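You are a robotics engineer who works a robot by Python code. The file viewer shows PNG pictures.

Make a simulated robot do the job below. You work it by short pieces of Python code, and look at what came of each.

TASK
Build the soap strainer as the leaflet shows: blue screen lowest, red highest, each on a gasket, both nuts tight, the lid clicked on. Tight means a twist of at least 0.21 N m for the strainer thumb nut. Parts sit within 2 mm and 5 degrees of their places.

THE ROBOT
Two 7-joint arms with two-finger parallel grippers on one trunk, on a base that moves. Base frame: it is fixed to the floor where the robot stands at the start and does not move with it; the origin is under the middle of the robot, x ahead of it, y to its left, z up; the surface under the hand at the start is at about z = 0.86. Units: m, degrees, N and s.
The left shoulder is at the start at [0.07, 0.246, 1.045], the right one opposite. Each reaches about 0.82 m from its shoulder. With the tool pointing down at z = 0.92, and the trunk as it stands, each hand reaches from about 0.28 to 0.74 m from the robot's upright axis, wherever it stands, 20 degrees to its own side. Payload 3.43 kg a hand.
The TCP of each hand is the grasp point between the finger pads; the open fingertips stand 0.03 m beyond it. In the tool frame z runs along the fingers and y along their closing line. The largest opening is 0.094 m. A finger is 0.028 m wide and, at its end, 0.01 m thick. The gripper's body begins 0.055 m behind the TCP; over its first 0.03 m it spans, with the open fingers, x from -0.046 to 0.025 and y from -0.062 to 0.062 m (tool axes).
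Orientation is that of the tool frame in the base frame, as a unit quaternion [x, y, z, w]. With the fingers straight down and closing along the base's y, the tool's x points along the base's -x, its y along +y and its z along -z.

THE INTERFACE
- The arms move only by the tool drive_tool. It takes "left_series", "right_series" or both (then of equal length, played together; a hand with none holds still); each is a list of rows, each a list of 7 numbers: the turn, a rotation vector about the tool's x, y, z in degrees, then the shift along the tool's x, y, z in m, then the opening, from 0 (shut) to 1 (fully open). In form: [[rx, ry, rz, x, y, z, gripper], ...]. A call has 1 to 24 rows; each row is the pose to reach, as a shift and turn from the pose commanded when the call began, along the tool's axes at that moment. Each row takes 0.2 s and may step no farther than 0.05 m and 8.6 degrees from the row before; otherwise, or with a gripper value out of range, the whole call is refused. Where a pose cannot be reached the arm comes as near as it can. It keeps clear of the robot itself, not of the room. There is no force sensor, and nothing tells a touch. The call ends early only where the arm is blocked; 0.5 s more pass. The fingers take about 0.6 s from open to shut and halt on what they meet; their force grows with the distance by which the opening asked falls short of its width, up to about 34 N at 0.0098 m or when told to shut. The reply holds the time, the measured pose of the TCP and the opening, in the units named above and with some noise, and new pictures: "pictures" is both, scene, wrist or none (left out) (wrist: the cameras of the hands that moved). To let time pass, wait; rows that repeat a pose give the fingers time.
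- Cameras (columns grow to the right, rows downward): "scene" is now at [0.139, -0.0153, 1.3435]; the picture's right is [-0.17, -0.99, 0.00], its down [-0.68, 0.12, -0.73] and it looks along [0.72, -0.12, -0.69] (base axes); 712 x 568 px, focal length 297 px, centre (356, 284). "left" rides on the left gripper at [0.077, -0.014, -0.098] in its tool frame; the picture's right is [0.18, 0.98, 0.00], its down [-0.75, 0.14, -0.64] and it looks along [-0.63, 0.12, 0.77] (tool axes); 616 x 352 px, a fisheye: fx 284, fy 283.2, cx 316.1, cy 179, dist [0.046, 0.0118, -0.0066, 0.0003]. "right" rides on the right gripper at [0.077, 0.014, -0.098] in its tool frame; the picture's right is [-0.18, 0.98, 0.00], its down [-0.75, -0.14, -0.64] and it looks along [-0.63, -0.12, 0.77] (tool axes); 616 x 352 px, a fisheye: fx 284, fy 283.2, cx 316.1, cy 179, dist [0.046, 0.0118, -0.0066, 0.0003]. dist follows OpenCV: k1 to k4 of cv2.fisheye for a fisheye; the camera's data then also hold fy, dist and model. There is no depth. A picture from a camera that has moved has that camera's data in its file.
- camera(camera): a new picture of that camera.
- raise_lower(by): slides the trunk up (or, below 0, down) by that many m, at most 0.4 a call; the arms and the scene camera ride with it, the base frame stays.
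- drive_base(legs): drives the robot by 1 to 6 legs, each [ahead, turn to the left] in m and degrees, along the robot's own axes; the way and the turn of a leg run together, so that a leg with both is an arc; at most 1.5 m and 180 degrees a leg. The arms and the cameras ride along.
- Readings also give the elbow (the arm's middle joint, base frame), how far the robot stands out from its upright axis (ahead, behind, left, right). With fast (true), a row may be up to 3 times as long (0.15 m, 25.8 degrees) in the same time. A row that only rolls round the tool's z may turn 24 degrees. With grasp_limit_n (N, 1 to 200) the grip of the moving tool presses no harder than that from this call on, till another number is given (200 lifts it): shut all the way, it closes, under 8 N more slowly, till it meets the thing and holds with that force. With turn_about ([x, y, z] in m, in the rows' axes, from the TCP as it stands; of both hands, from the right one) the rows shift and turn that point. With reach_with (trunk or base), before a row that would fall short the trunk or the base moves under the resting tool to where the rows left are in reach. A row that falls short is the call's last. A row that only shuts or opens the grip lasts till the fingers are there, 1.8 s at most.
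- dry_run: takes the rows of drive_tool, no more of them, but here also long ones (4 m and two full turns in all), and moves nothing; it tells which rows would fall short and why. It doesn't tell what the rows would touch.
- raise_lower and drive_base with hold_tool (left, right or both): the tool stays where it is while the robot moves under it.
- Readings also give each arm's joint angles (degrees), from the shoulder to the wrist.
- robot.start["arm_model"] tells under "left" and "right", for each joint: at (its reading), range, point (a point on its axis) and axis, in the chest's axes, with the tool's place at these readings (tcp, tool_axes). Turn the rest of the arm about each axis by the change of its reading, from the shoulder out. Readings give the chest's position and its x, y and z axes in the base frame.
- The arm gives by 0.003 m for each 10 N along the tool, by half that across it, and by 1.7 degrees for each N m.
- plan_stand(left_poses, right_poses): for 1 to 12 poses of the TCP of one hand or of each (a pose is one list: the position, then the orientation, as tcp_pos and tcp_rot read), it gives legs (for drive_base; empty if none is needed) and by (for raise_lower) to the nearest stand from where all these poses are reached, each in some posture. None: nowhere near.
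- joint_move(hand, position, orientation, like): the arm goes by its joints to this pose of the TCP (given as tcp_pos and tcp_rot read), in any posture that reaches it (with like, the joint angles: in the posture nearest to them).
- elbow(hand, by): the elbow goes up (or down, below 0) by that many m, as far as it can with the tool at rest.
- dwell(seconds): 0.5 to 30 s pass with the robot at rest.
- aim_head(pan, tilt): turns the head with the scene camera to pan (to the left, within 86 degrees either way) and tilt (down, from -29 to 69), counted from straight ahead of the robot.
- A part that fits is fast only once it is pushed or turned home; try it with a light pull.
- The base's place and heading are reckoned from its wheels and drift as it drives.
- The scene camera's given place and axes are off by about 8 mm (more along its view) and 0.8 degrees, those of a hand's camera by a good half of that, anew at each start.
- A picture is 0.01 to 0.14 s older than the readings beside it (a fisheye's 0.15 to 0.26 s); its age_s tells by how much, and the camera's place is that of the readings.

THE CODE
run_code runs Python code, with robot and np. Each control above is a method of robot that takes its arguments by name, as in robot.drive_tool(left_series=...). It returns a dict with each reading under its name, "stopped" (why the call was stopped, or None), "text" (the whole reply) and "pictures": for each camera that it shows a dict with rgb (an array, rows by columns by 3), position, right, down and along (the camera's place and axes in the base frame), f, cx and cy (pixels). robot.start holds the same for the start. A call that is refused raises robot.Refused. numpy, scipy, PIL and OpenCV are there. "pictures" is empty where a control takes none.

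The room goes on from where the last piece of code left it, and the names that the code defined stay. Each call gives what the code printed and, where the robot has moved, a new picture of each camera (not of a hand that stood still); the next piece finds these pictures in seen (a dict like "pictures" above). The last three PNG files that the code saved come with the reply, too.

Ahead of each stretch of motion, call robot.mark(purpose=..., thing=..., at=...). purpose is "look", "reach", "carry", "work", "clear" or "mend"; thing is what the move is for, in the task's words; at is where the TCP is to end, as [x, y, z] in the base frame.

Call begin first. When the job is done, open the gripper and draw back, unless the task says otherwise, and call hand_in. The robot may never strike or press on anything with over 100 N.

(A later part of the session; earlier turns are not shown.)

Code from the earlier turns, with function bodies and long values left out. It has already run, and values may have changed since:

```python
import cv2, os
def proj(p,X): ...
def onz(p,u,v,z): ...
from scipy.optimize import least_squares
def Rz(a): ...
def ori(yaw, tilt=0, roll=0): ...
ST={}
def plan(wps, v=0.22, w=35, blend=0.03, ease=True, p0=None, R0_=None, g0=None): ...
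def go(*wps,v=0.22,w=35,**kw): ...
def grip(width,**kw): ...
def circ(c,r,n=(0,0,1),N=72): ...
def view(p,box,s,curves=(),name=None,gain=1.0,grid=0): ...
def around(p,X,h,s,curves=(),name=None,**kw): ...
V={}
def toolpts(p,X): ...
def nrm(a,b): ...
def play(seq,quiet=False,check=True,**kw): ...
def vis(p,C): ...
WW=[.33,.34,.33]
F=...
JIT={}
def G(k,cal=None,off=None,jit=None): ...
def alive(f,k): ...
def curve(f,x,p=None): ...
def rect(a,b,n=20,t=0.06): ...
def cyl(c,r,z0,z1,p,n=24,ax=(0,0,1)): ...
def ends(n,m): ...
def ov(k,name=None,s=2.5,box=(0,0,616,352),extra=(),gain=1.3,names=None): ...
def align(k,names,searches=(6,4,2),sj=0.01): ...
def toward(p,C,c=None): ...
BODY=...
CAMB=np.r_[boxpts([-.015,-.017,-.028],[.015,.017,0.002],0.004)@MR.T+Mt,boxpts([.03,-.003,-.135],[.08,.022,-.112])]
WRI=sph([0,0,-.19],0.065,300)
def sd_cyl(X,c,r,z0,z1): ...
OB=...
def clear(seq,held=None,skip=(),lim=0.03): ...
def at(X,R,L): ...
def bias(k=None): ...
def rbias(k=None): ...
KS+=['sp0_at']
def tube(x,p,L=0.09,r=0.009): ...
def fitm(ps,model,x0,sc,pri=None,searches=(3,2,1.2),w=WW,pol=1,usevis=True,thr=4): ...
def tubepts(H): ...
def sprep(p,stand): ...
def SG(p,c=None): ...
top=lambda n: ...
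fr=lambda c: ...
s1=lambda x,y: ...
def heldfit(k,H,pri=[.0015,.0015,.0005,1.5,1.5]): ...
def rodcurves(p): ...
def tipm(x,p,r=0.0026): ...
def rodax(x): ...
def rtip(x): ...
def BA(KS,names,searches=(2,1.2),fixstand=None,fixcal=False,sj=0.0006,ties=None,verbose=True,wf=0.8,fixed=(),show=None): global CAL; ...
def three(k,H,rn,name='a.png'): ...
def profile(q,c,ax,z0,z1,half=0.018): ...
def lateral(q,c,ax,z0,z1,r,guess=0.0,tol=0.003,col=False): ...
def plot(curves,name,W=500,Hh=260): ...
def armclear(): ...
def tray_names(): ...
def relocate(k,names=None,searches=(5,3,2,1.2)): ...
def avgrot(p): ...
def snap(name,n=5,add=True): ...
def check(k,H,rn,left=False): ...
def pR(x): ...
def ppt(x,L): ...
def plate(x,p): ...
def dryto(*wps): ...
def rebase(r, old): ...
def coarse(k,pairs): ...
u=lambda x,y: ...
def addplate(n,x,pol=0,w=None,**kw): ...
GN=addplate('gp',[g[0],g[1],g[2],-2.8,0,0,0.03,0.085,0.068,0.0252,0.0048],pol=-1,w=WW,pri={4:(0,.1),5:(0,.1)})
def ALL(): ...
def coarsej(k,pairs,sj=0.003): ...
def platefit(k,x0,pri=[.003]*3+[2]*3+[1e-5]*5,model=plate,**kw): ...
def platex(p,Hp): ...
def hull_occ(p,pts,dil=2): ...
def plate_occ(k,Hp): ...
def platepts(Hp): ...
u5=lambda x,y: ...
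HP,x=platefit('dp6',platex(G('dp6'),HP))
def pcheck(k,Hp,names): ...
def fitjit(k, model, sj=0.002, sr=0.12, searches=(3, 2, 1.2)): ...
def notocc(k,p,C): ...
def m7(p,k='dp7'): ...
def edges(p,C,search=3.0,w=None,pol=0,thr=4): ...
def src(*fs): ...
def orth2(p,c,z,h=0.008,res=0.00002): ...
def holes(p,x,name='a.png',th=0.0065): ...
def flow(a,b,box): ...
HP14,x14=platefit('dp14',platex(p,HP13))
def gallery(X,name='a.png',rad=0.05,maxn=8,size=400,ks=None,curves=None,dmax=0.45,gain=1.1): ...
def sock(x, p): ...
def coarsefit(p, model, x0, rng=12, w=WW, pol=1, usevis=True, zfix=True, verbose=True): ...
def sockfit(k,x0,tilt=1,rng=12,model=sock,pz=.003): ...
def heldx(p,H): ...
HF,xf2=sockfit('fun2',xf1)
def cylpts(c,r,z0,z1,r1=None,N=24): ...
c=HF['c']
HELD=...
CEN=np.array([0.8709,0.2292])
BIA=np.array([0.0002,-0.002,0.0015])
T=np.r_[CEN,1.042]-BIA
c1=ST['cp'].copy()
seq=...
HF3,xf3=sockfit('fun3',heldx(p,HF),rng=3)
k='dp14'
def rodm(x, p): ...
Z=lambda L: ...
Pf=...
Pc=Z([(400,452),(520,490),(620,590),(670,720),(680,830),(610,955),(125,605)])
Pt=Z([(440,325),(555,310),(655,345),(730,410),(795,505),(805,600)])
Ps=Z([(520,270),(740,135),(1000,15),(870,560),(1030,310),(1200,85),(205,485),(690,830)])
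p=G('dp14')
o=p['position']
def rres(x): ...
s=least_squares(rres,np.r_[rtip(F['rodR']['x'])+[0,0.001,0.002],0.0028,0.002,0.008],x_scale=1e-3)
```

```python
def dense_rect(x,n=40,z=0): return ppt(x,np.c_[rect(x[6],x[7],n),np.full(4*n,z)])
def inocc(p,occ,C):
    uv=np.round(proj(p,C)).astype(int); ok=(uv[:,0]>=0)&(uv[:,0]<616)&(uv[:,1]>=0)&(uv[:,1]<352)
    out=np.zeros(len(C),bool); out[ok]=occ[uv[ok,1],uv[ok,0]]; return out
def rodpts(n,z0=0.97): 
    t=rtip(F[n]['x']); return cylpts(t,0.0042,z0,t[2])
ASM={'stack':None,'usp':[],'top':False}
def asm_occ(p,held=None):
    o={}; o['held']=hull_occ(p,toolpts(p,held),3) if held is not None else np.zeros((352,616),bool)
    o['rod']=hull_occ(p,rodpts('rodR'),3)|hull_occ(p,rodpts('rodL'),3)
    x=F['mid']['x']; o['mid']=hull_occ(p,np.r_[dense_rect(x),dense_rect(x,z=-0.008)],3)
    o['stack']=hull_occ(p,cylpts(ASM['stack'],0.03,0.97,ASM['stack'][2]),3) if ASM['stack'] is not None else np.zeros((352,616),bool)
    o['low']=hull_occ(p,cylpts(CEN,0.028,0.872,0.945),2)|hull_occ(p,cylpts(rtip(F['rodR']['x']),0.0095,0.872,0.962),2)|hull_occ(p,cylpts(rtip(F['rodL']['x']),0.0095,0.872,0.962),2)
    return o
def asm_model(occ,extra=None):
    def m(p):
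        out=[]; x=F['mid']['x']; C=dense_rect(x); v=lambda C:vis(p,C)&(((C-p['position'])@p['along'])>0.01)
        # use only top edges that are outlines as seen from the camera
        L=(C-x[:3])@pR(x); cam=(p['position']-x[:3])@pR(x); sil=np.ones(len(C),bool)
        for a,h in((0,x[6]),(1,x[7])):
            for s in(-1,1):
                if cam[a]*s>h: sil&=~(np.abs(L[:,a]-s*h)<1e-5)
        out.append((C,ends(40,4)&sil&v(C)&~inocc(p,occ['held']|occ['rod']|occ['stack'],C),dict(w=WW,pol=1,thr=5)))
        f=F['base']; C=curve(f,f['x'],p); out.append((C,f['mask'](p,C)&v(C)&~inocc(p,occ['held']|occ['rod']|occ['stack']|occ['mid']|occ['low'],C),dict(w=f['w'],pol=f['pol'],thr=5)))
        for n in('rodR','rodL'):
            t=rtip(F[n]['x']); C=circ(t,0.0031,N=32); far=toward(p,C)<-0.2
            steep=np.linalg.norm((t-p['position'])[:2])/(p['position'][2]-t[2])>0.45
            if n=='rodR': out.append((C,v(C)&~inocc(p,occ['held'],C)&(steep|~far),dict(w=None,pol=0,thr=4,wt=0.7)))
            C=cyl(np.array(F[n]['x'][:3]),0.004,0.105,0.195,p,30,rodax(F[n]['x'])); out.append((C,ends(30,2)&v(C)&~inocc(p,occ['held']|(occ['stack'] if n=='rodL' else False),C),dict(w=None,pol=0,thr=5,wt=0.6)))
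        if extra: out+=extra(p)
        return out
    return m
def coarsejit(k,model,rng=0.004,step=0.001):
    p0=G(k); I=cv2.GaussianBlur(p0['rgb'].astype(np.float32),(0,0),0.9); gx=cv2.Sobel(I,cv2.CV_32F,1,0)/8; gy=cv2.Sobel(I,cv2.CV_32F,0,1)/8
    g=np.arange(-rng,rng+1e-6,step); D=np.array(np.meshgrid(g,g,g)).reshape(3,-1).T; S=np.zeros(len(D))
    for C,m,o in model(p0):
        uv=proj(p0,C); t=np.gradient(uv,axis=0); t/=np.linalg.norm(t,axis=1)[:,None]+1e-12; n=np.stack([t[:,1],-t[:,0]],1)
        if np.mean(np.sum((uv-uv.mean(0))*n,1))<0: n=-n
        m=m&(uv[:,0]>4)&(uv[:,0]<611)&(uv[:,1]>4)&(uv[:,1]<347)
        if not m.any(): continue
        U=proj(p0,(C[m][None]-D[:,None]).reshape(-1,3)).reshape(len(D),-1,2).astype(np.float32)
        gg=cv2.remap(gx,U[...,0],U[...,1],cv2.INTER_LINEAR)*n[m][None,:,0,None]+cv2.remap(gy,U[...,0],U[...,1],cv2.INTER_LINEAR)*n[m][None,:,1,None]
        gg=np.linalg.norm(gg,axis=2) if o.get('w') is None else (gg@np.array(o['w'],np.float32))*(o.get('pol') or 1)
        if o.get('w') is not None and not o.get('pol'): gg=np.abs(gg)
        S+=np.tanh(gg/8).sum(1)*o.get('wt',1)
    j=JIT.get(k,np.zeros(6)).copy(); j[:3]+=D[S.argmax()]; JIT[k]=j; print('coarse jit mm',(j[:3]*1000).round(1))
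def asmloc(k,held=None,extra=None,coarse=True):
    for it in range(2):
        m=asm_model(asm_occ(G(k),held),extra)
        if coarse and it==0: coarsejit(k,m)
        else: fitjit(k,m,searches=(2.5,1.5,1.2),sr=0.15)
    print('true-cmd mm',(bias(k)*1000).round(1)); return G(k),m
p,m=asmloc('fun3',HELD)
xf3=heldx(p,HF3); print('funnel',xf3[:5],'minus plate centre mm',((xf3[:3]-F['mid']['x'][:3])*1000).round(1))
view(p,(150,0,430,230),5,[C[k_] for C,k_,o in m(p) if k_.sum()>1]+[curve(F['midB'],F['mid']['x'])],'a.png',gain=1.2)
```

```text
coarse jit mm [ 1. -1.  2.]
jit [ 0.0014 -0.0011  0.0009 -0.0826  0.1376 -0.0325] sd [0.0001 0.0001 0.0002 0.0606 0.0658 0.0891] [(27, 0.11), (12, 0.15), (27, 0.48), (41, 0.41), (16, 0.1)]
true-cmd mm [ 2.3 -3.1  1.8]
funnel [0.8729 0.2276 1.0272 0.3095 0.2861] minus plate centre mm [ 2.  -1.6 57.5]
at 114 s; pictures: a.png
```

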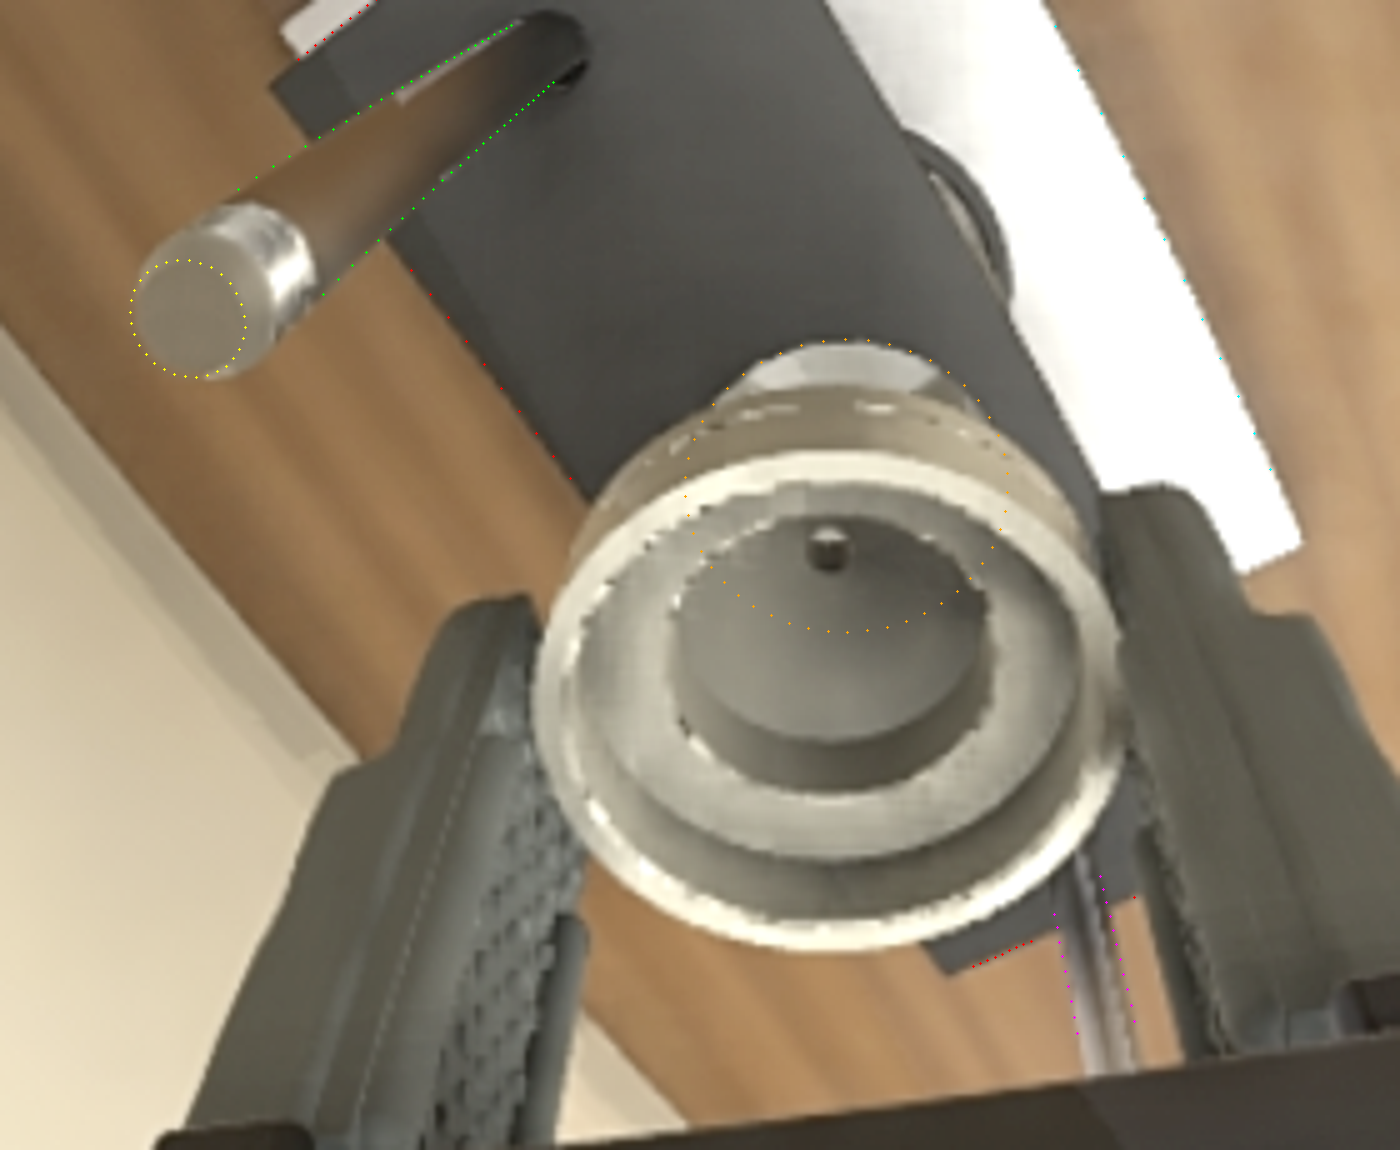

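```python
def asm_model(occ,extra=None):
    def m(p):
        out=[]; x=F['mid']['x']; v=lambda C:vis(p,C)&(((C-p['position'])@p['along'])>0.01)
        L=np.c_[rect(x[6],x[7],40),np.zeros(160)]; cam=(p['position']-x[:3])@pR(x)
        for a,h in((0,x[6]),(1,x[7])):
            for s in(-1,1):
                if cam[a]*s>h: L[np.abs(L[:,a]-s*h)<1e-5,2]=-0.008
        C=ppt(x,L)
        out.append((C,ends(40,4)&v(C)&~inocc(p,occ['held']|occ['rod']|occ['stack'],C),dict(w=WW,pol=1,thr=8)))
        f=F['base']; C=curve(f,f['x'],p); out.append((C,f['mask'](p,C)&v(C)&~inocc(p,occ['held']|occ['rod']|occ['stack']|occ['mid']|occ['low'],C),dict(w=f['w'],pol=f['pol'],thr=5)))
        for n in('rodR','rodL'):
            t=rtip(F[n]['x']); C=circ(t,0.0031,N=32); far=toward(p,C)<-0.2
            steep=np.linalg.norm((t-p['position'])[:2])/(p['position'][2]-t[2])>0.45
            if n=='rodR': out.append((C,v(C)&~inocc(p,occ['held'],C)&(steep|~far),dict(w=None,pol=0,thr=4,wt=0.5)))
            C=cyl(np.array(F[n]['x'][:3]),0.004,0.105,0.195,p,30,rodax(F[n]['x'])); out.append((C,ends(30,2)&v(C)&~inocc(p,occ['held']|(occ['stack'] if n=='rodL' else False),C),dict(w=None,pol=0,thr=5,wt=0.5)))
        if extra: out+=extra(p)
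        return out
    return m
p,m=asmloc('fun3',HELD); xf3=heldx(p,HF3); d=F['mid']['x'][:3]-xf3[:3]; print(d)
c1=ST['cp'].copy()
go((c1+[d[0],d[1],-0.012],None,None,0.05),(c1+[d[0],d[1],-0.0395],None,None,0.04))
p=snap('fun4',n=8); V['fun4']['lspon']=V['fun4']['rspon']=True
HF4,xf4=sockfit('fun4',heldx(p,HF3),rng=3)
p,m=asmloc('fun4',HELD[:100]); xf4=heldx(p,HF4); print('funnel',xf4[:5],'minus plate centre mm',((xf4[:3]-F['mid']['x'][:3])*1000).round(1))
view(p,(100,0,430,230),4.5,[C[k_] for C,k_,o in m(p) if k_.sum()>1],'a.png',gain=1.2)
```

```text
coarse jit mm [ 1.4 -1.1  0.9]
jit [ 0.0011 -0.0012  0.0006 -0.0173  0.0262 -0.1085] sd [0.0002 0.0001 0.0002 0.0659 0.0816 0.0924] [(44, 0.13), (12, 0.1), (13, 0.44), (42, 0.32), (15, 0.18)]
true-cmd mm [ 2.  -3.1  1.5]
[-0.0017  0.0016 -0.0572]
t 115.5 stopped None tcp [0.8702 0.231  1.0043] err mm [ 1.2 -1.8  3.3] deg [ 0.09  0.07 -0.52] open 0.0579 q [118.2, -1.8, -30.8, 62.4, 52.4, -75.0, -35.3] elbow [0.571, 0.1433, 1.3191] chest z 1.2051
fun4 tcp [0.8701 0.2316 1.0044] vs cmd mm [ 1.1 -1.2  3.4] [ 0.22  0.02 -0.47]
coarse px [0.5 0. ] mm [-0.2  0.1  0. ] score 148.8
fit [ 0.8702  0.2312  0.989  -0.0899  0.1404  0.0295  0.0264  0.0174  0.0124  0.017 ] sd [0.0001 0.0001 0.0003 0.256  0.2748 0.     0.     0.     0.     0.    ] n 143 med 0.16 inl 0.77
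in tool [ 0.0004 -0.0002  0.0153] [-0.0043  0.004  -1.    ]
coarse jit mm [ 0. -1.  0.]
jit [ 0.0002 -0.001  -0.0004 -0.0497  0.0251  0.0512] sd [0.0001 0.0001 0.0002 0.0505 0.0921 0.0927] [(37, 0.2), (12, 0.21), (32, 0.2), (48, 0.2), (0, 0)]
true-cmd mm [ 1.4 -2.2  2.9]
funnel [ 0.8704  0.2302  0.9886 -0.0649  0.19  ] minus plate centre mm [-0.5  1.  18.9]
at 115 s; pictures: scene, right, a.png
```

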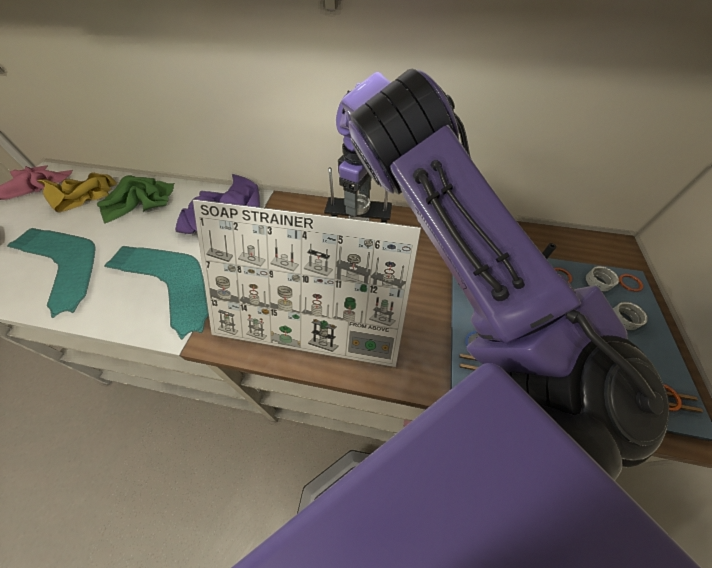

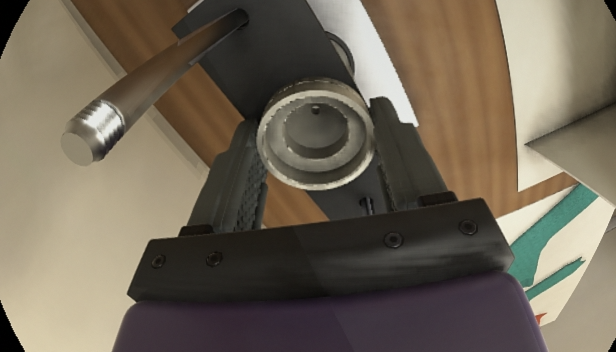

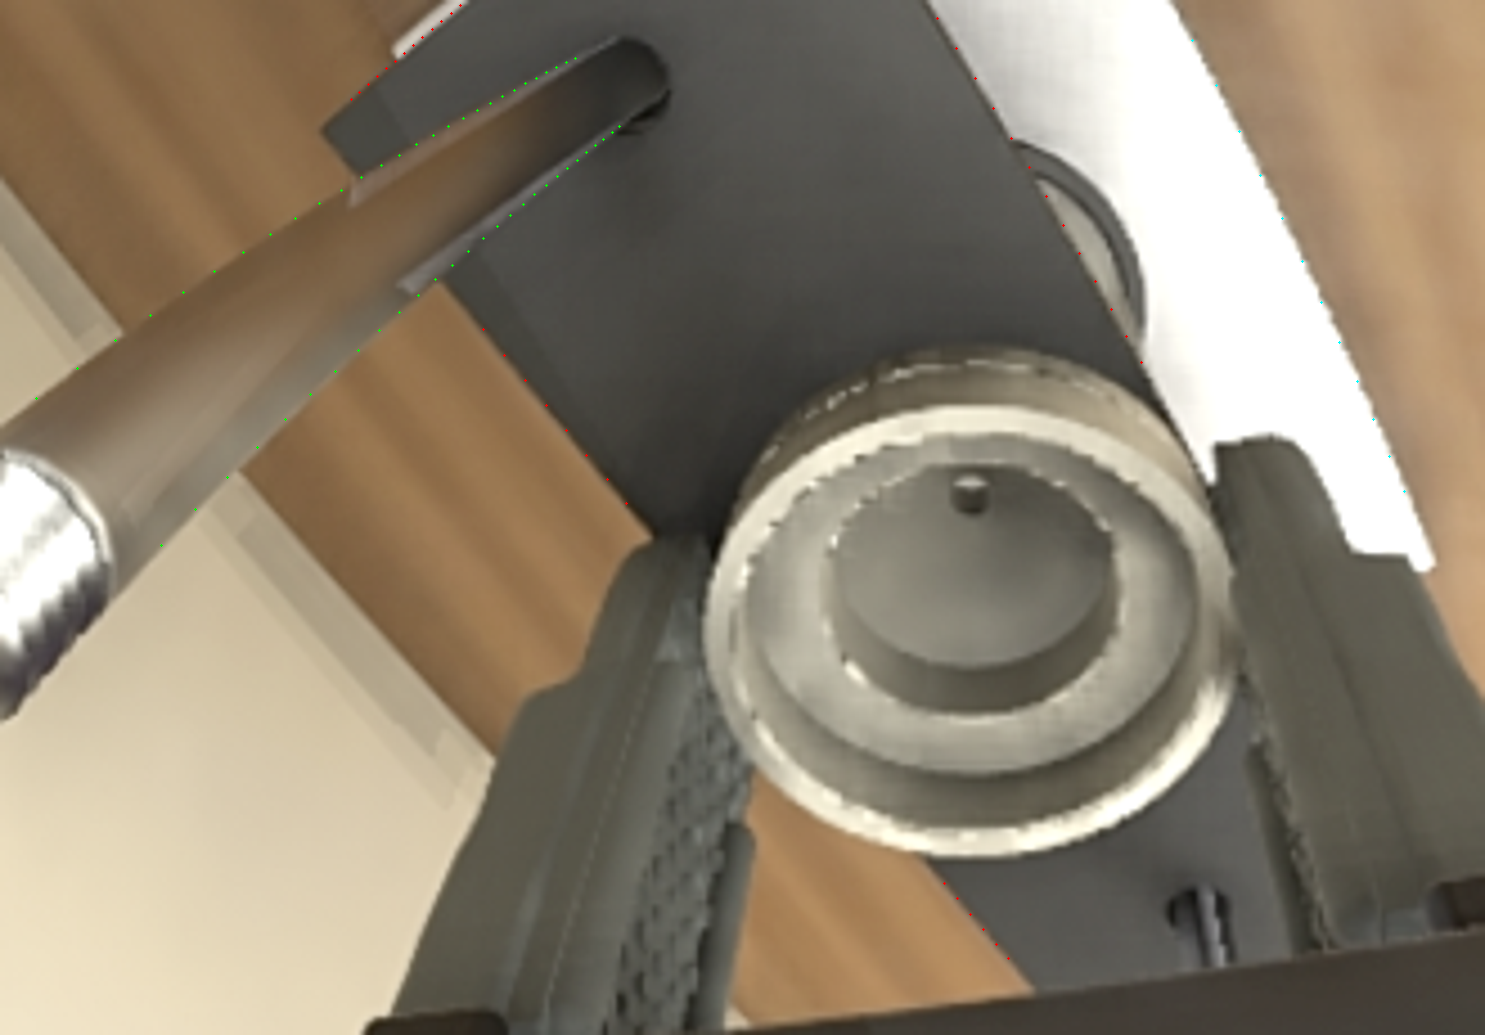

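```python
robot.mark(purpose='clear',thing='funnel',at=[0.869,0.233,1.12])
c1=ST['cp'].copy()
play([(c1,ST['cR'],0.074/0.094)])
p=snap('fun5',n=8); V['fun5']['lspon']=V['fun5']['rspon']=True
p,m=asmloc('fun5',HELD[:100]); Hx,xf5=sockfit('fun5',heldx(p,HF4),rng=5); print('funnel',xf5[:5],'minus plate centre mm',((xf5[:3]-F['mid']['x'][:3])*1000).round(1))
print(gallery(F['g1']['x'][:3],'a.png',rad=0.04,maxn=8))
print(gallery(F['g3']['x'][:3],'b.png',rad=0.05,maxn=4))
```

```text
t 116.0 stopped None tcp [0.8706 0.2305 1.0024] err mm [ 1.6 -2.3  1.4] deg [ 0.09  0.07 -0.52] open 0.0741 q [118.2, -1.9, -30.8, 62.7, 52.4, -74.7, -35.5] elbow [0.5723, 0.1489, 1.3195] chest z 1.2055
fun5 tcp [0.8698 0.2315 1.0021] vs cmd mm [ 0.8 -1.4  1.1] [ 0.25  0.12 -0.46]
coarse jit mm [ 1. -1. -1.]
jit [ 0.0007 -0.0008 -0.001  -0.1073 -0.0668 -0.0062] sd [0.0001 0.0001 0.0002 0.0481 0.0857 0.0863] [(40, 0.11), (9, 0.19), (31, 0.23), (53, 0.2), (0, 0)]
true-cmd mm [ 1.5 -2.2  0.1]
coarse px [-0.5  3. ] mm [1.1 1.4 0. ] score 181.8
fit [0.871  0.2302 0.9886 1.2539 0.0828 0.0295 0.0264 0.0174 0.0124 0.017 ] sd [0.0001 0.0001 0.0002 0.2515 0.2358 0.     0.     0.     0.     0.    ] n 164 med 0.22 inl 0.8
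in tool [ 0.0003 -0.0007  0.0125] [-0.0101 -0.019  -0.9998]
funnel [0.871  0.2302 0.9886 1.2539 0.0828] minus plate centre mm [ 0.1  1.  18.9]
[('sp1_grip', np.float64(0.218), 36), ('sp1_at', np.float64(0.221), 36), ('sp1_pre', np.float64(0.243), 41), ('sp0_pre', np.float64(0.276), 34), ('cup_up2', np.float64(0.39), 54), ('cup_up', np.float64(0.391), 54), ('cup_up4', np.float64(0.404), 47), ('cup_up3', np.float64(0.405), 47)]
['sp1_grip', 'sp1_at', 'sp1_pre', 'sp0_pre', 'cup_up2', 'cup_up', 'cup_up4', 'cup_up3']
[('start', np.float64(0.443), 72)]
['start']
at 116 s; pictures: scene, right, a.png, b.png
```

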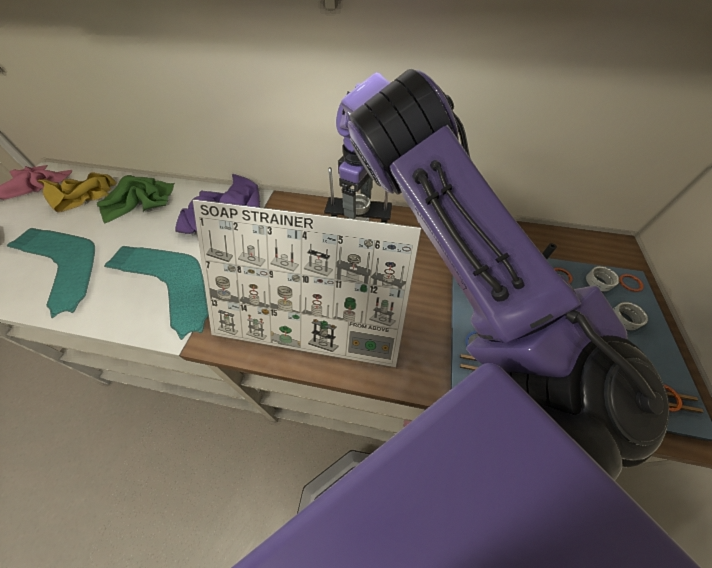

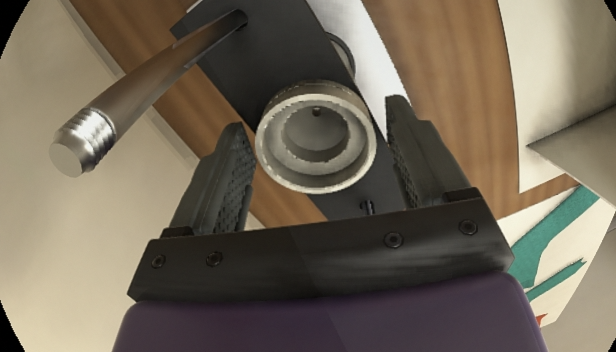

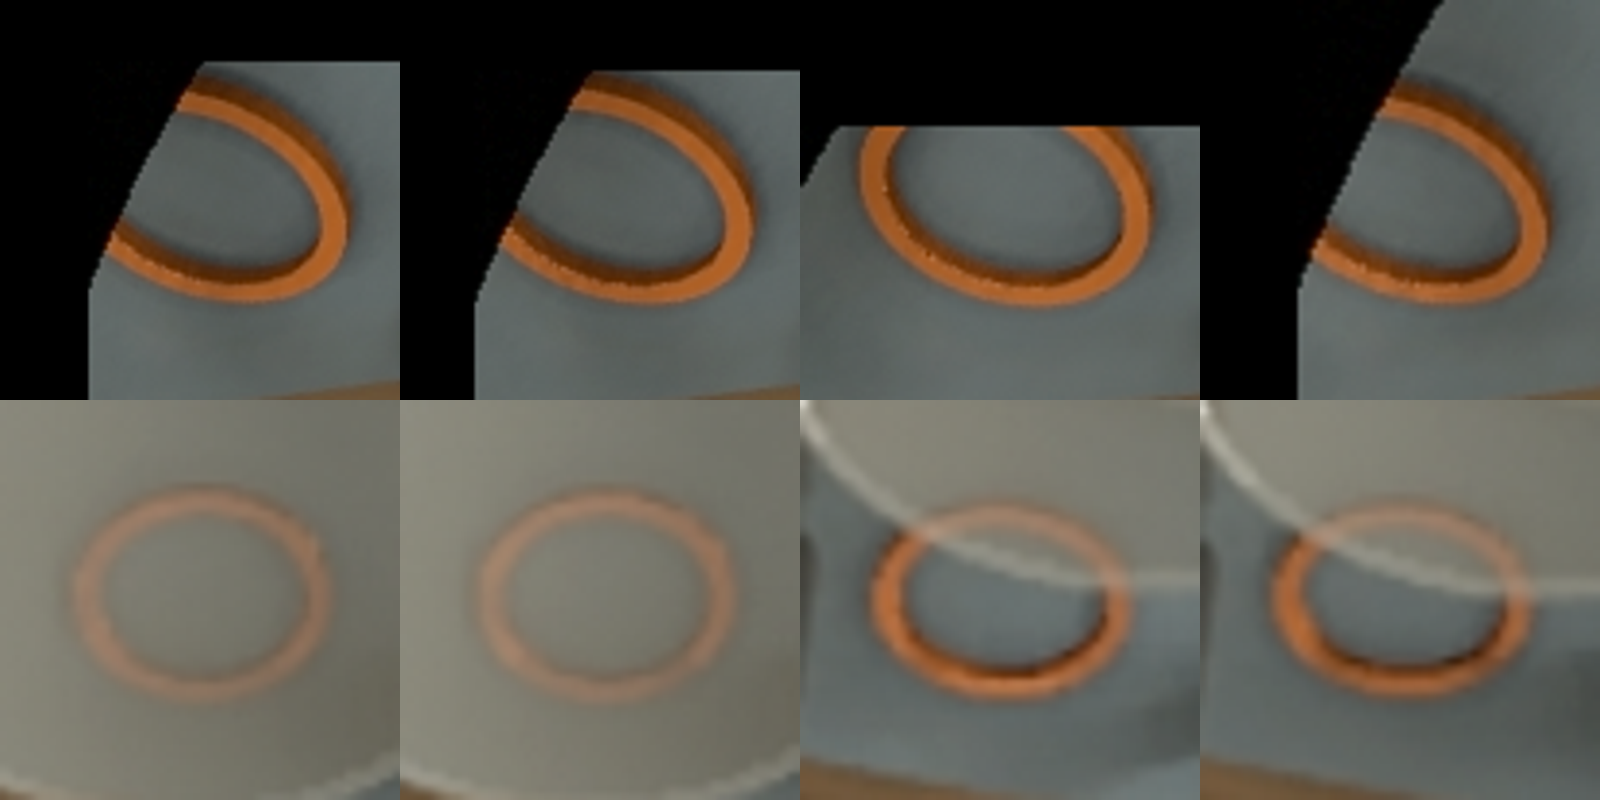

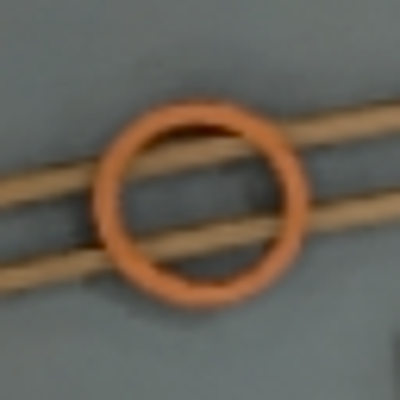

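```python
for nm,B in(('BODY',BODY),('CAMB',CAMB),('WRI',WRI)):
    zs=np.unique(B[:,2].round(3)); 
    if len(zs)>12: zs=zs[::len(zs)//8]
    print(nm,[(z,B[np.abs(B[:,2]-z)<0.0011,0].min().round(3),B[np.abs(B[:,2]-z)<0.0011,0].max().round(3),B[np.abs(B[:,2]-z)<0.0011,1].max().round(3)) for z in zs])
WO=[1,-0.2,-0.8]
def gask(x,p):
    # x: top centre, tilts, r_out, r_in, thickness
    n=nrm(x[3],x[4]); c=np.array(x[:3]); out=[]
    for r,outer in((x[5],True),(x[6],False)):
        T=circ(c,r,n,60); f=np.sum((p['position']-T)*(T-c),1)>0; low=f if outer else ~f
        C=T-n*x[7]*low[:,None]; m=np.ones(61,bool); ch=low!=np.roll(low,1); ch[0]=False; m&=~(ch|np.roll(ch,-1))
        out.append((C,m,dict(w=WO,pol=-1 if outer else 1,thr=6)))
        out.append((T,low&m&(np.abs(toward(p,T))>0.5),dict(w=WW,pol=-1 if outer else 1,thr=6)))
    return out
ps=[G(k) for k in('sp1_grip','sp1_at','sp1_pre','sp0_pre')]
for q in ps:
    x=fitm([q],gask,np.r_[F['g1']['x'][:2],0.8747,0,0,0.0257,0.0205,0.004],[1e-3]*3+[1,1]+[1e-3]*3,pri=[.003,.003,1e-5,.01,.01,.002,.002,.002])
around(q,x[:3],40,10,[c[m] for c,m,_ in gask(x,q) if m.sum()>1],'a.png')
print(F['sp3']['x'],F['sp2']['x'])
```

```text
BODY [(np.float64(-0.15), np.float64(-0.04), np.float64(0.04), np.float64(0.04)), (np.float64(-0.13), np.float64(-0.04), np.float64(0.04), np.float64(0.04)), (np.float64(-0.11), np.float64(-0.04), np.float64(0.04), np.float64(0.04)), (np.float64(-0.1), np.float64(-0.046), np.float64(0.025), np.float64(0.056)), (np.float64(-0.091), np.float64(-0.046), np.float64(0.025), np.float64(0.056)), (np.float64(-0.082), np.float64(-0.046), np.float64(0.025), np.float64(0.056)), (np.float64(-0.073), np.float64(-0.046), np.float64(0.025), np.float64(0.056)), (np.float64(-0.068), np.float64(-0.046), np.float64(0.025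), np.float64(0.056)), (np.float64(-0.059), np.float64(-0.025), np.float64(0.025), np.float64(0.052))]
CAMB [(np.float64(-0.135), np.float64(0.03), np.float64(0.08), np.float64(0.022)), (np.float64(-0.125), np.float64(0.03), np.float64(0.09), np.float64(0.031)), (np.float64(-0.119), np.float64(0.07), np.float64(0.099), np.float64(0.033)), (np.float64(-0.114), np.float64(0.065), np.float64(0.105), np.float64(0.034)), (np.float64(-0.109), np.float64(0.071), np.float64(0.11), np.float64(0.035)), (np.float64(-0.104), np.float64(0.063), np.float64(0.097), np.float64(0.032)), (np.float64(-0.099), np.float64(0.069), np.float64(0.103), np.float64(0.034)), (np.float64(-0.094), np.float64(0.082), np.float64(0.098), np.float64(0.033)), (np.float64(-0.086), np.float64(0.086), np.float64(0.091), np.float64(0.031))]
WRI [(np.float64(-0.255), np.float64(-0.008), np.float64(0.009), np.float64(0.009)), (np.float64(-0.239), np.float64(-0.035), np.float64(0.041), np.float64(0.034)), (np.float64(-0.223), np.float64(-0.056), np.float64(0.044), np.float64(0.056)), (np.float64(-0.207), np.float64(-0.046), np.float64(0.063), np.float64(0.062)), (np.float64(-0.191), np.float64(-0.065), np.float64(0.065), np.float64(0.048)), (np.float64(-0.175), np.float64(-0.063), np.float64(0.047), np.float64(0.063)), (np.float64(-0.159), np.float64(-0.046), np.float64(0.057), np.float64(0.058)), (np.float64(-0.143), np.float64(-0.044), np.float64(0.037), np.float64(0.036)), (np.float64(-0.127), np.float64(-0.019), np.float64(0.014), np.float64(0.016))]
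fit [ 0.792  -0.3009  0.8747 -0.0001 -0.0001  0.0252  0.0208  0.0035] sd [0.0001 0.0001 0.     0.01   0.01   0.0001 0.0001 0.0001] n 105 med 0.18 inl 0.92
fit [ 0.7919 -0.3009  0.8747 -0.0001 -0.0001  0.0252  0.0208  0.0035] sd [0.0001 0.0001 0.     0.01   0.01   0.0001 0.0001 0.0001] n 106 med 0.18 inl 0.92
fit [ 0.7918 -0.3012  0.8747 -0.     -0.0001  0.0255  0.021   0.0035] sd [0.0001 0.0001 0.     0.01   0.01   0.0001 0.0001 0.0002] n 98 med 0.13 inl 0.86
fit [ 0.792  -0.3009  0.8747 -0.0001 -0.      0.0253  0.0208  0.0034] sd [0.0002 0.0002 0.     0.01   0.01   0.0001 0.0001 0.0002] n 101 med 0.17 inl 0.9
[ 0.8064 -0.2402  0.8707  0.0088  0.0903] [ 0.8094 -0.1853  0.8707  0.0088  0.0903]
at 116 s; pictures: a.png
```

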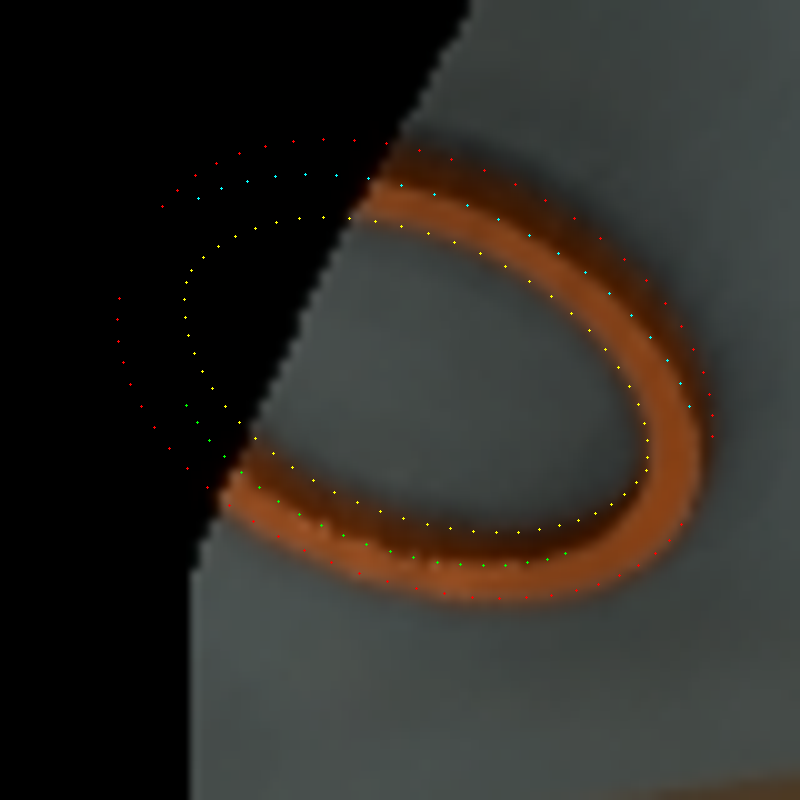

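```python
ASM['stack']=np.array([xf5[0],xf5[1],0.9886]); ST['sr'],ST['sz']=0.03,0.9886
GD=[0.0254,0.0208,0.0036]
g=np.array([0.7919,-0.301,0.8707])
Rg=ori(72,3); Tg=at(g,Rg,[0.006,0,0.0305])
c1=ST['cp'].copy()
seq=plan([([c1[0],c1[1],1.115],None,None),([0.84,0.10,1.13],None,0.068),([0.797,-0.25,1.04],Rg,0.068),(Tg+[0,-0.003,0.085],None,None,0.2),(Tg+[0,0,0.035],None,None,0.14)])
clear(seq,skip=('stack','mid'))
clear(plan([(Tg,Rg,0.068)],p0=Tg+[0,0,0.03],R0_=Rg),skip=('stack','mid','leaflet','rodR','rodL','holder','lid','sp2'))
robot.mark(purpose='reach',thing='gasket',at=Tg.tolist())
play(seq)
p=snap('g1a',n=8)
ov('g1a','a.png',2.5,names=[n for n in tray_names()+GN if alive(F[n],'g1a')])
```

```text
rows 20 clearances mm [(11, 'rodL', 'body', 0), (21, 'rodR', 'fingers', 4)]
rows 3 clearances mm [(3, 'mat', 'fingers', 2), (13, 'rsp', 'fingers', 0), (17, 'sp3', 'body', 2), (21, 'sp3', 'fingers', 0)]
t 120.5 stopped None tcp [ 0.79   -0.3001  0.936 ] err mm [-3.3 -3.3 -0.5] deg [ 0.37  0.01 -0.23] open 0.068 q [151.7, 48.9, -66.8, 83.7, 32.6, -52.1, -103.8] elbow [0.6007, -0.1455, 1.348] chest z 1.206
g1a tcp [ 0.7905 -0.2992  0.9359] vs cmd mm [-2.8 -2.4 -0.6] [ 0.3  -0.05 -0.32]
at 120 s; pictures: scene, right, a.png
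```

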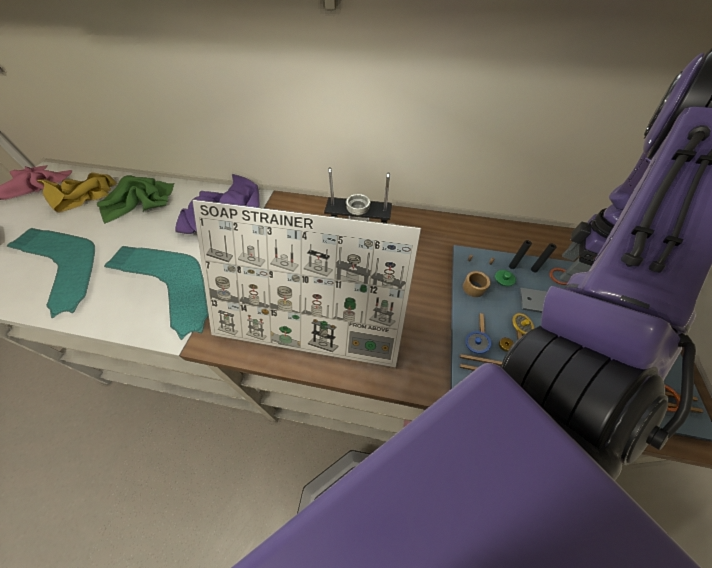

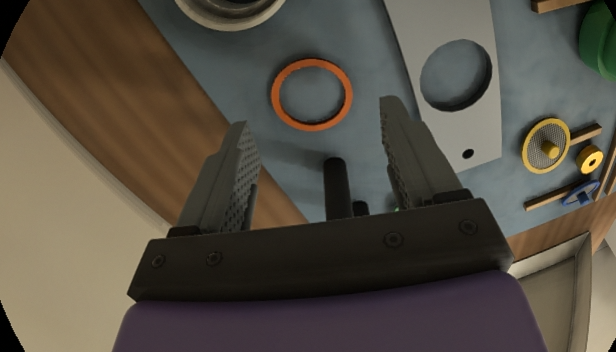

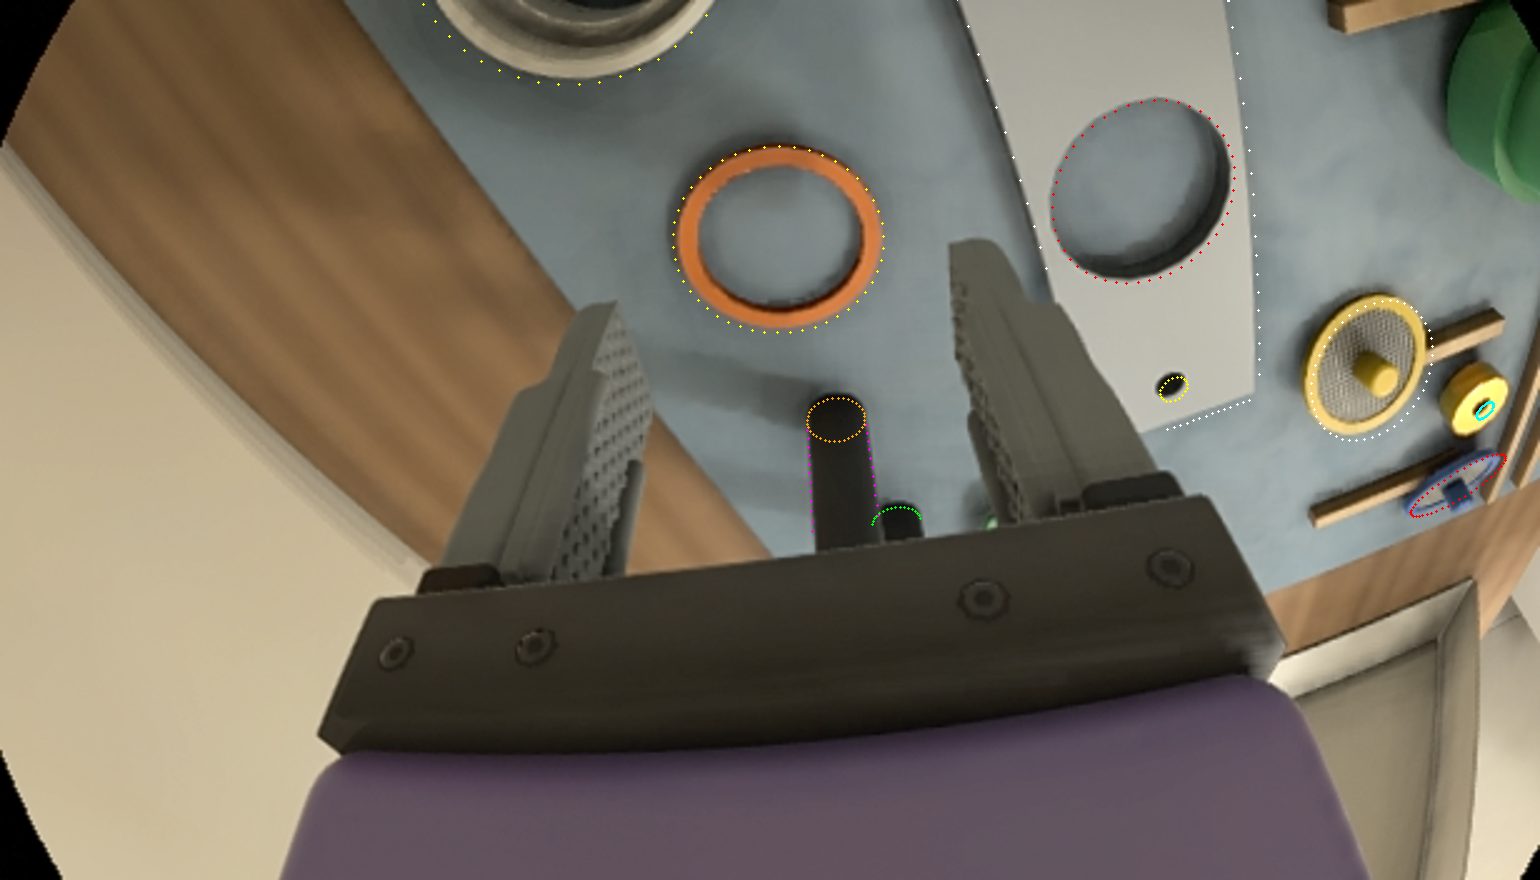

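```python
align('g1a',GN+['sp3','sp3b'],searches=(4,3,2,1.2),sj=0.002)
p=G('g1a'); print('bias',bias('g1a')*1000)
xg=fitm([p],gask,np.r_[g[:2],0.8743,0,0,GD],[1e-3]*3+[1,1]+[1e-3]*3,pri=[.003,.003,1e-5,.01,.01,.002,.002,.002])
ov('g1a','a.png',3,box=(150,0,616,230),names=GN+['sp3','sp3b','yel','nut1','blue','ring2'],extra=[c[m] for c,m,_ in gask(xg,p) if m.sum()>1])
print(F['gp']['x'], F['sp3']['x'][2], F['sp2']['x'][2],F['base']['x'])
```

```text
align g1a [ 0.1 -0.3  3. ] [('gp', 41, 0.29), ('gpB', 49, 0.2), ('gpL', 21, 0.2), ('sp3', 20, 0.15), ('sp3b', 18, 0.11)]
bias [-2.7121 -2.7159  2.4474]
fit [ 0.792  -0.3014  0.8743  0.     -0.      0.0255  0.021   0.0007] sd [0.0001 0.0001 0.     0.01   0.01   0.0001 0.0001 0.0002] n 154 med 0.1 inl 0.94
[ 0.7031 -0.2745  0.8783 -3.2362 -0.0151 -0.0178  0.0299  0.0849  0.0679  0.0251  0.0047] 0.8706825976393412 0.8706704282485705 [ 0.8708  0.2282  0.8714 -0.5146  0.0597  0.1     0.0682  0.004   0.2075]
at 120 s; pictures: a.png
```

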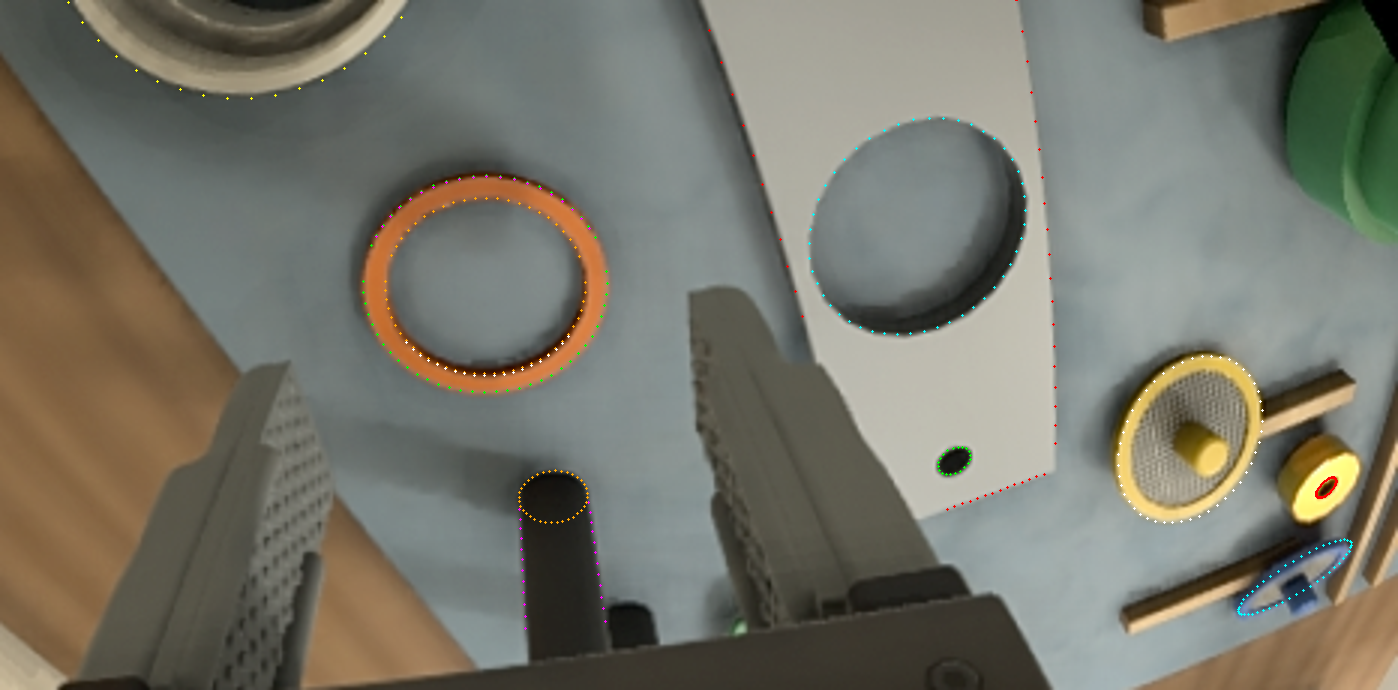

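```python
def gtop(x,p):
    n=nrm(x[3],x[4]); c=np.array(x[:3])
    return [(circ(c,x[5],n,60),np.ones(61,bool),dict(w=[1,0,-0.6],pol=-1,thr=6)),(circ(c,x[6],n,60),np.ones(61,bool),dict(w=[1,0,-0.6],pol=1,thr=6))]
xg=fitm([p],gtop,np.r_[xg[:2],0.8743,0,0,GD[:2]],[1e-3]*3+[1,1]+[1e-3]*2,pri=[.003,.003,1e-5,.01,.01,.002,.002])
GD=[xg[5],xg[6],0.0036]
g=np.r_[xg[:2],0.8707]; Tg=at(g,Rg,[0.006,0,0.0300])-bias('g1a')
go((Tg+[0,0,0.018],Rg,0.066,0.08),(Tg,Rg,0.064,0.05))
p=snap('g1b',n=8)
align('g1b',GN+['sp3','sp3b'],searches=(4,3,2,1.2),sj=0.002)
p=G('g1b'); print('bias',bias('g1b')*1000,'tip corners z',toolpts(p,np.array([[.014,.032,.03],[.014,-.032,.03],[-.014,.032,.03]]))[:,2])
Hg,xg2=sockfit('g1b',xg,tilt=0.05,model=gtop,rng=4)
ov('g1b','a.png',3,box=(150,0,616,230),names=GN+['sp3','sp3b'],extra=[c[m] for c,m,_ in gtop(xg2,p) if m.sum()>1])
```

```text
fit [ 0.7919 -0.3014  0.8743 -0.      0.      0.0256  0.021 ] sd [0.0001 0.0001 0.     0.01   0.01   0.0001 0.0001] n 122 med 0.11 inl 0.98
t 121.9 stopped None tcp [ 0.7944 -0.2965  0.9035] err mm [-1.6 -2.   5. ] deg [-0.11  0.09 -0.23] open 0.064 q [146.5, 52.9, -62.1, 81.0, 32.4, -49.1, -104.5] elbow [0.61, -0.1478, 1.3261] chest z 1.2051
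g1b tcp [ 0.7945 -0.2956  0.9031] vs cmd mm [-1.5 -1.1  4.6] [ 0.05  0.02 -0.17]
align g1b [-0.3 -1.4 -1. ] [('gp', 33, 0.21), ('gpB', 49, 0.3), ('gpL', 16, 0.15), ('sp3b', 18, 0.26)]
bias [-1.8234 -2.4789  3.5923] tip corners z [0.8714 0.8714 0.8729]
coarse px [0. 0.] mm [-0. -0.  0.] score 120.3
fit [ 0.792  -0.3014  0.8742 -0.0015 -0.0015  0.0256  0.021 ] sd [0.0001 0.0001 0.0002 0.0496 0.0496 0.     0.    ] n 122 med 0.15 inl 0.91
in tool [0.0063 0.0006 0.0277] [-0.052   0.0004 -0.9986]
at 122 s; pictures: scene, right, a.png
```

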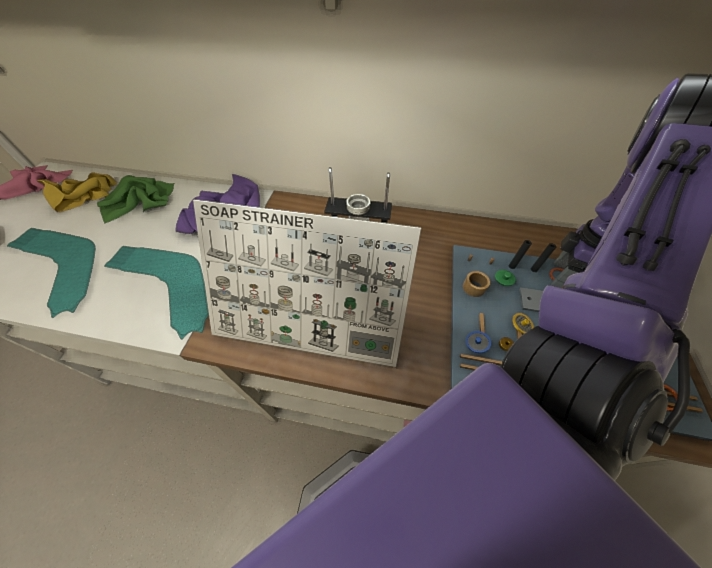

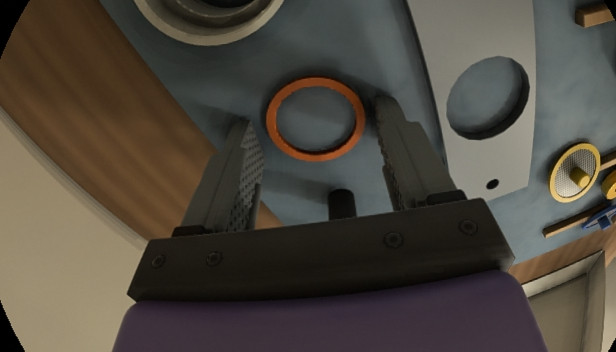

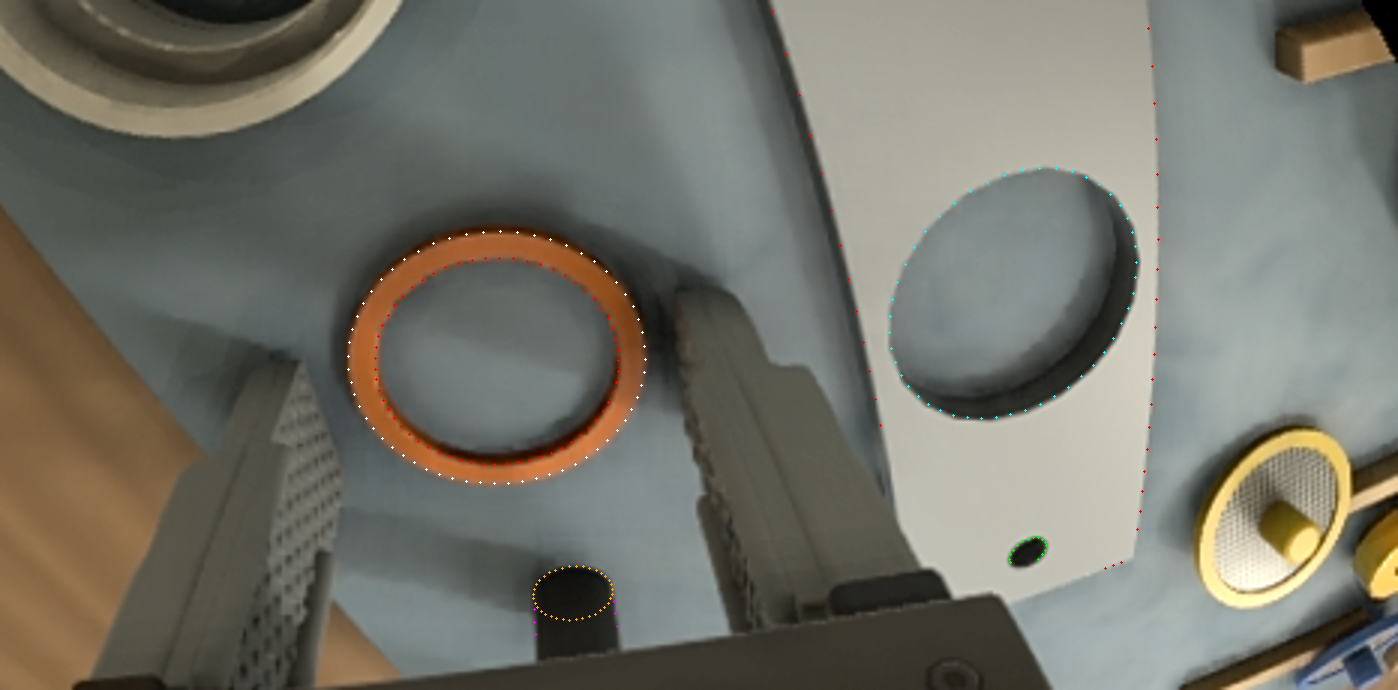

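```python
grip(0.0,grasp_limit_n=15)
p=snap('g1c',n=6); KS.remove('g1c')
Hg,xg3=sockfit('g1c',heldx(p,Hg),tilt=2,model=gtop,rng=4)
around(p,xg3[:3],90,5,[c[m] for c,m,_ in gtop(xg3,p) if m.sum()>1],'a.png')
```

```text
t 123.1 stopped None tcp [ 0.7947 -0.2961  0.9035] err mm [-1.3 -1.6  5. ] deg [-0.3  -0.05 -0.08] open 0.0502 q [146.4, 52.7, -62.1, 81.2, 32.3, -48.9, -104.5] elbow [0.61, -0.1478, 1.3261] chest z 1.205
g1c tcp [ 0.7941 -0.296   0.9032] vs cmd mm [-1.9 -1.5  4.7] [-0.27  0.15 -0.12]
coarse px [-1.5  1. ] mm [1.  0.2 0. ] score 104.6
fit [ 0.7927 -0.3011  0.8769  0.9036 -0.4465  0.0256  0.021 ] sd [0.0001 0.0002 0.0004 0.4011 0.4885 0.     0.    ] n 103 med 0.13 inl 0.87
in tool [ 0.0065 -0.0003  0.026 ] [-0.0448 -0.0178 -0.9988]
at 123 s; pictures: scene, right, a.png
```

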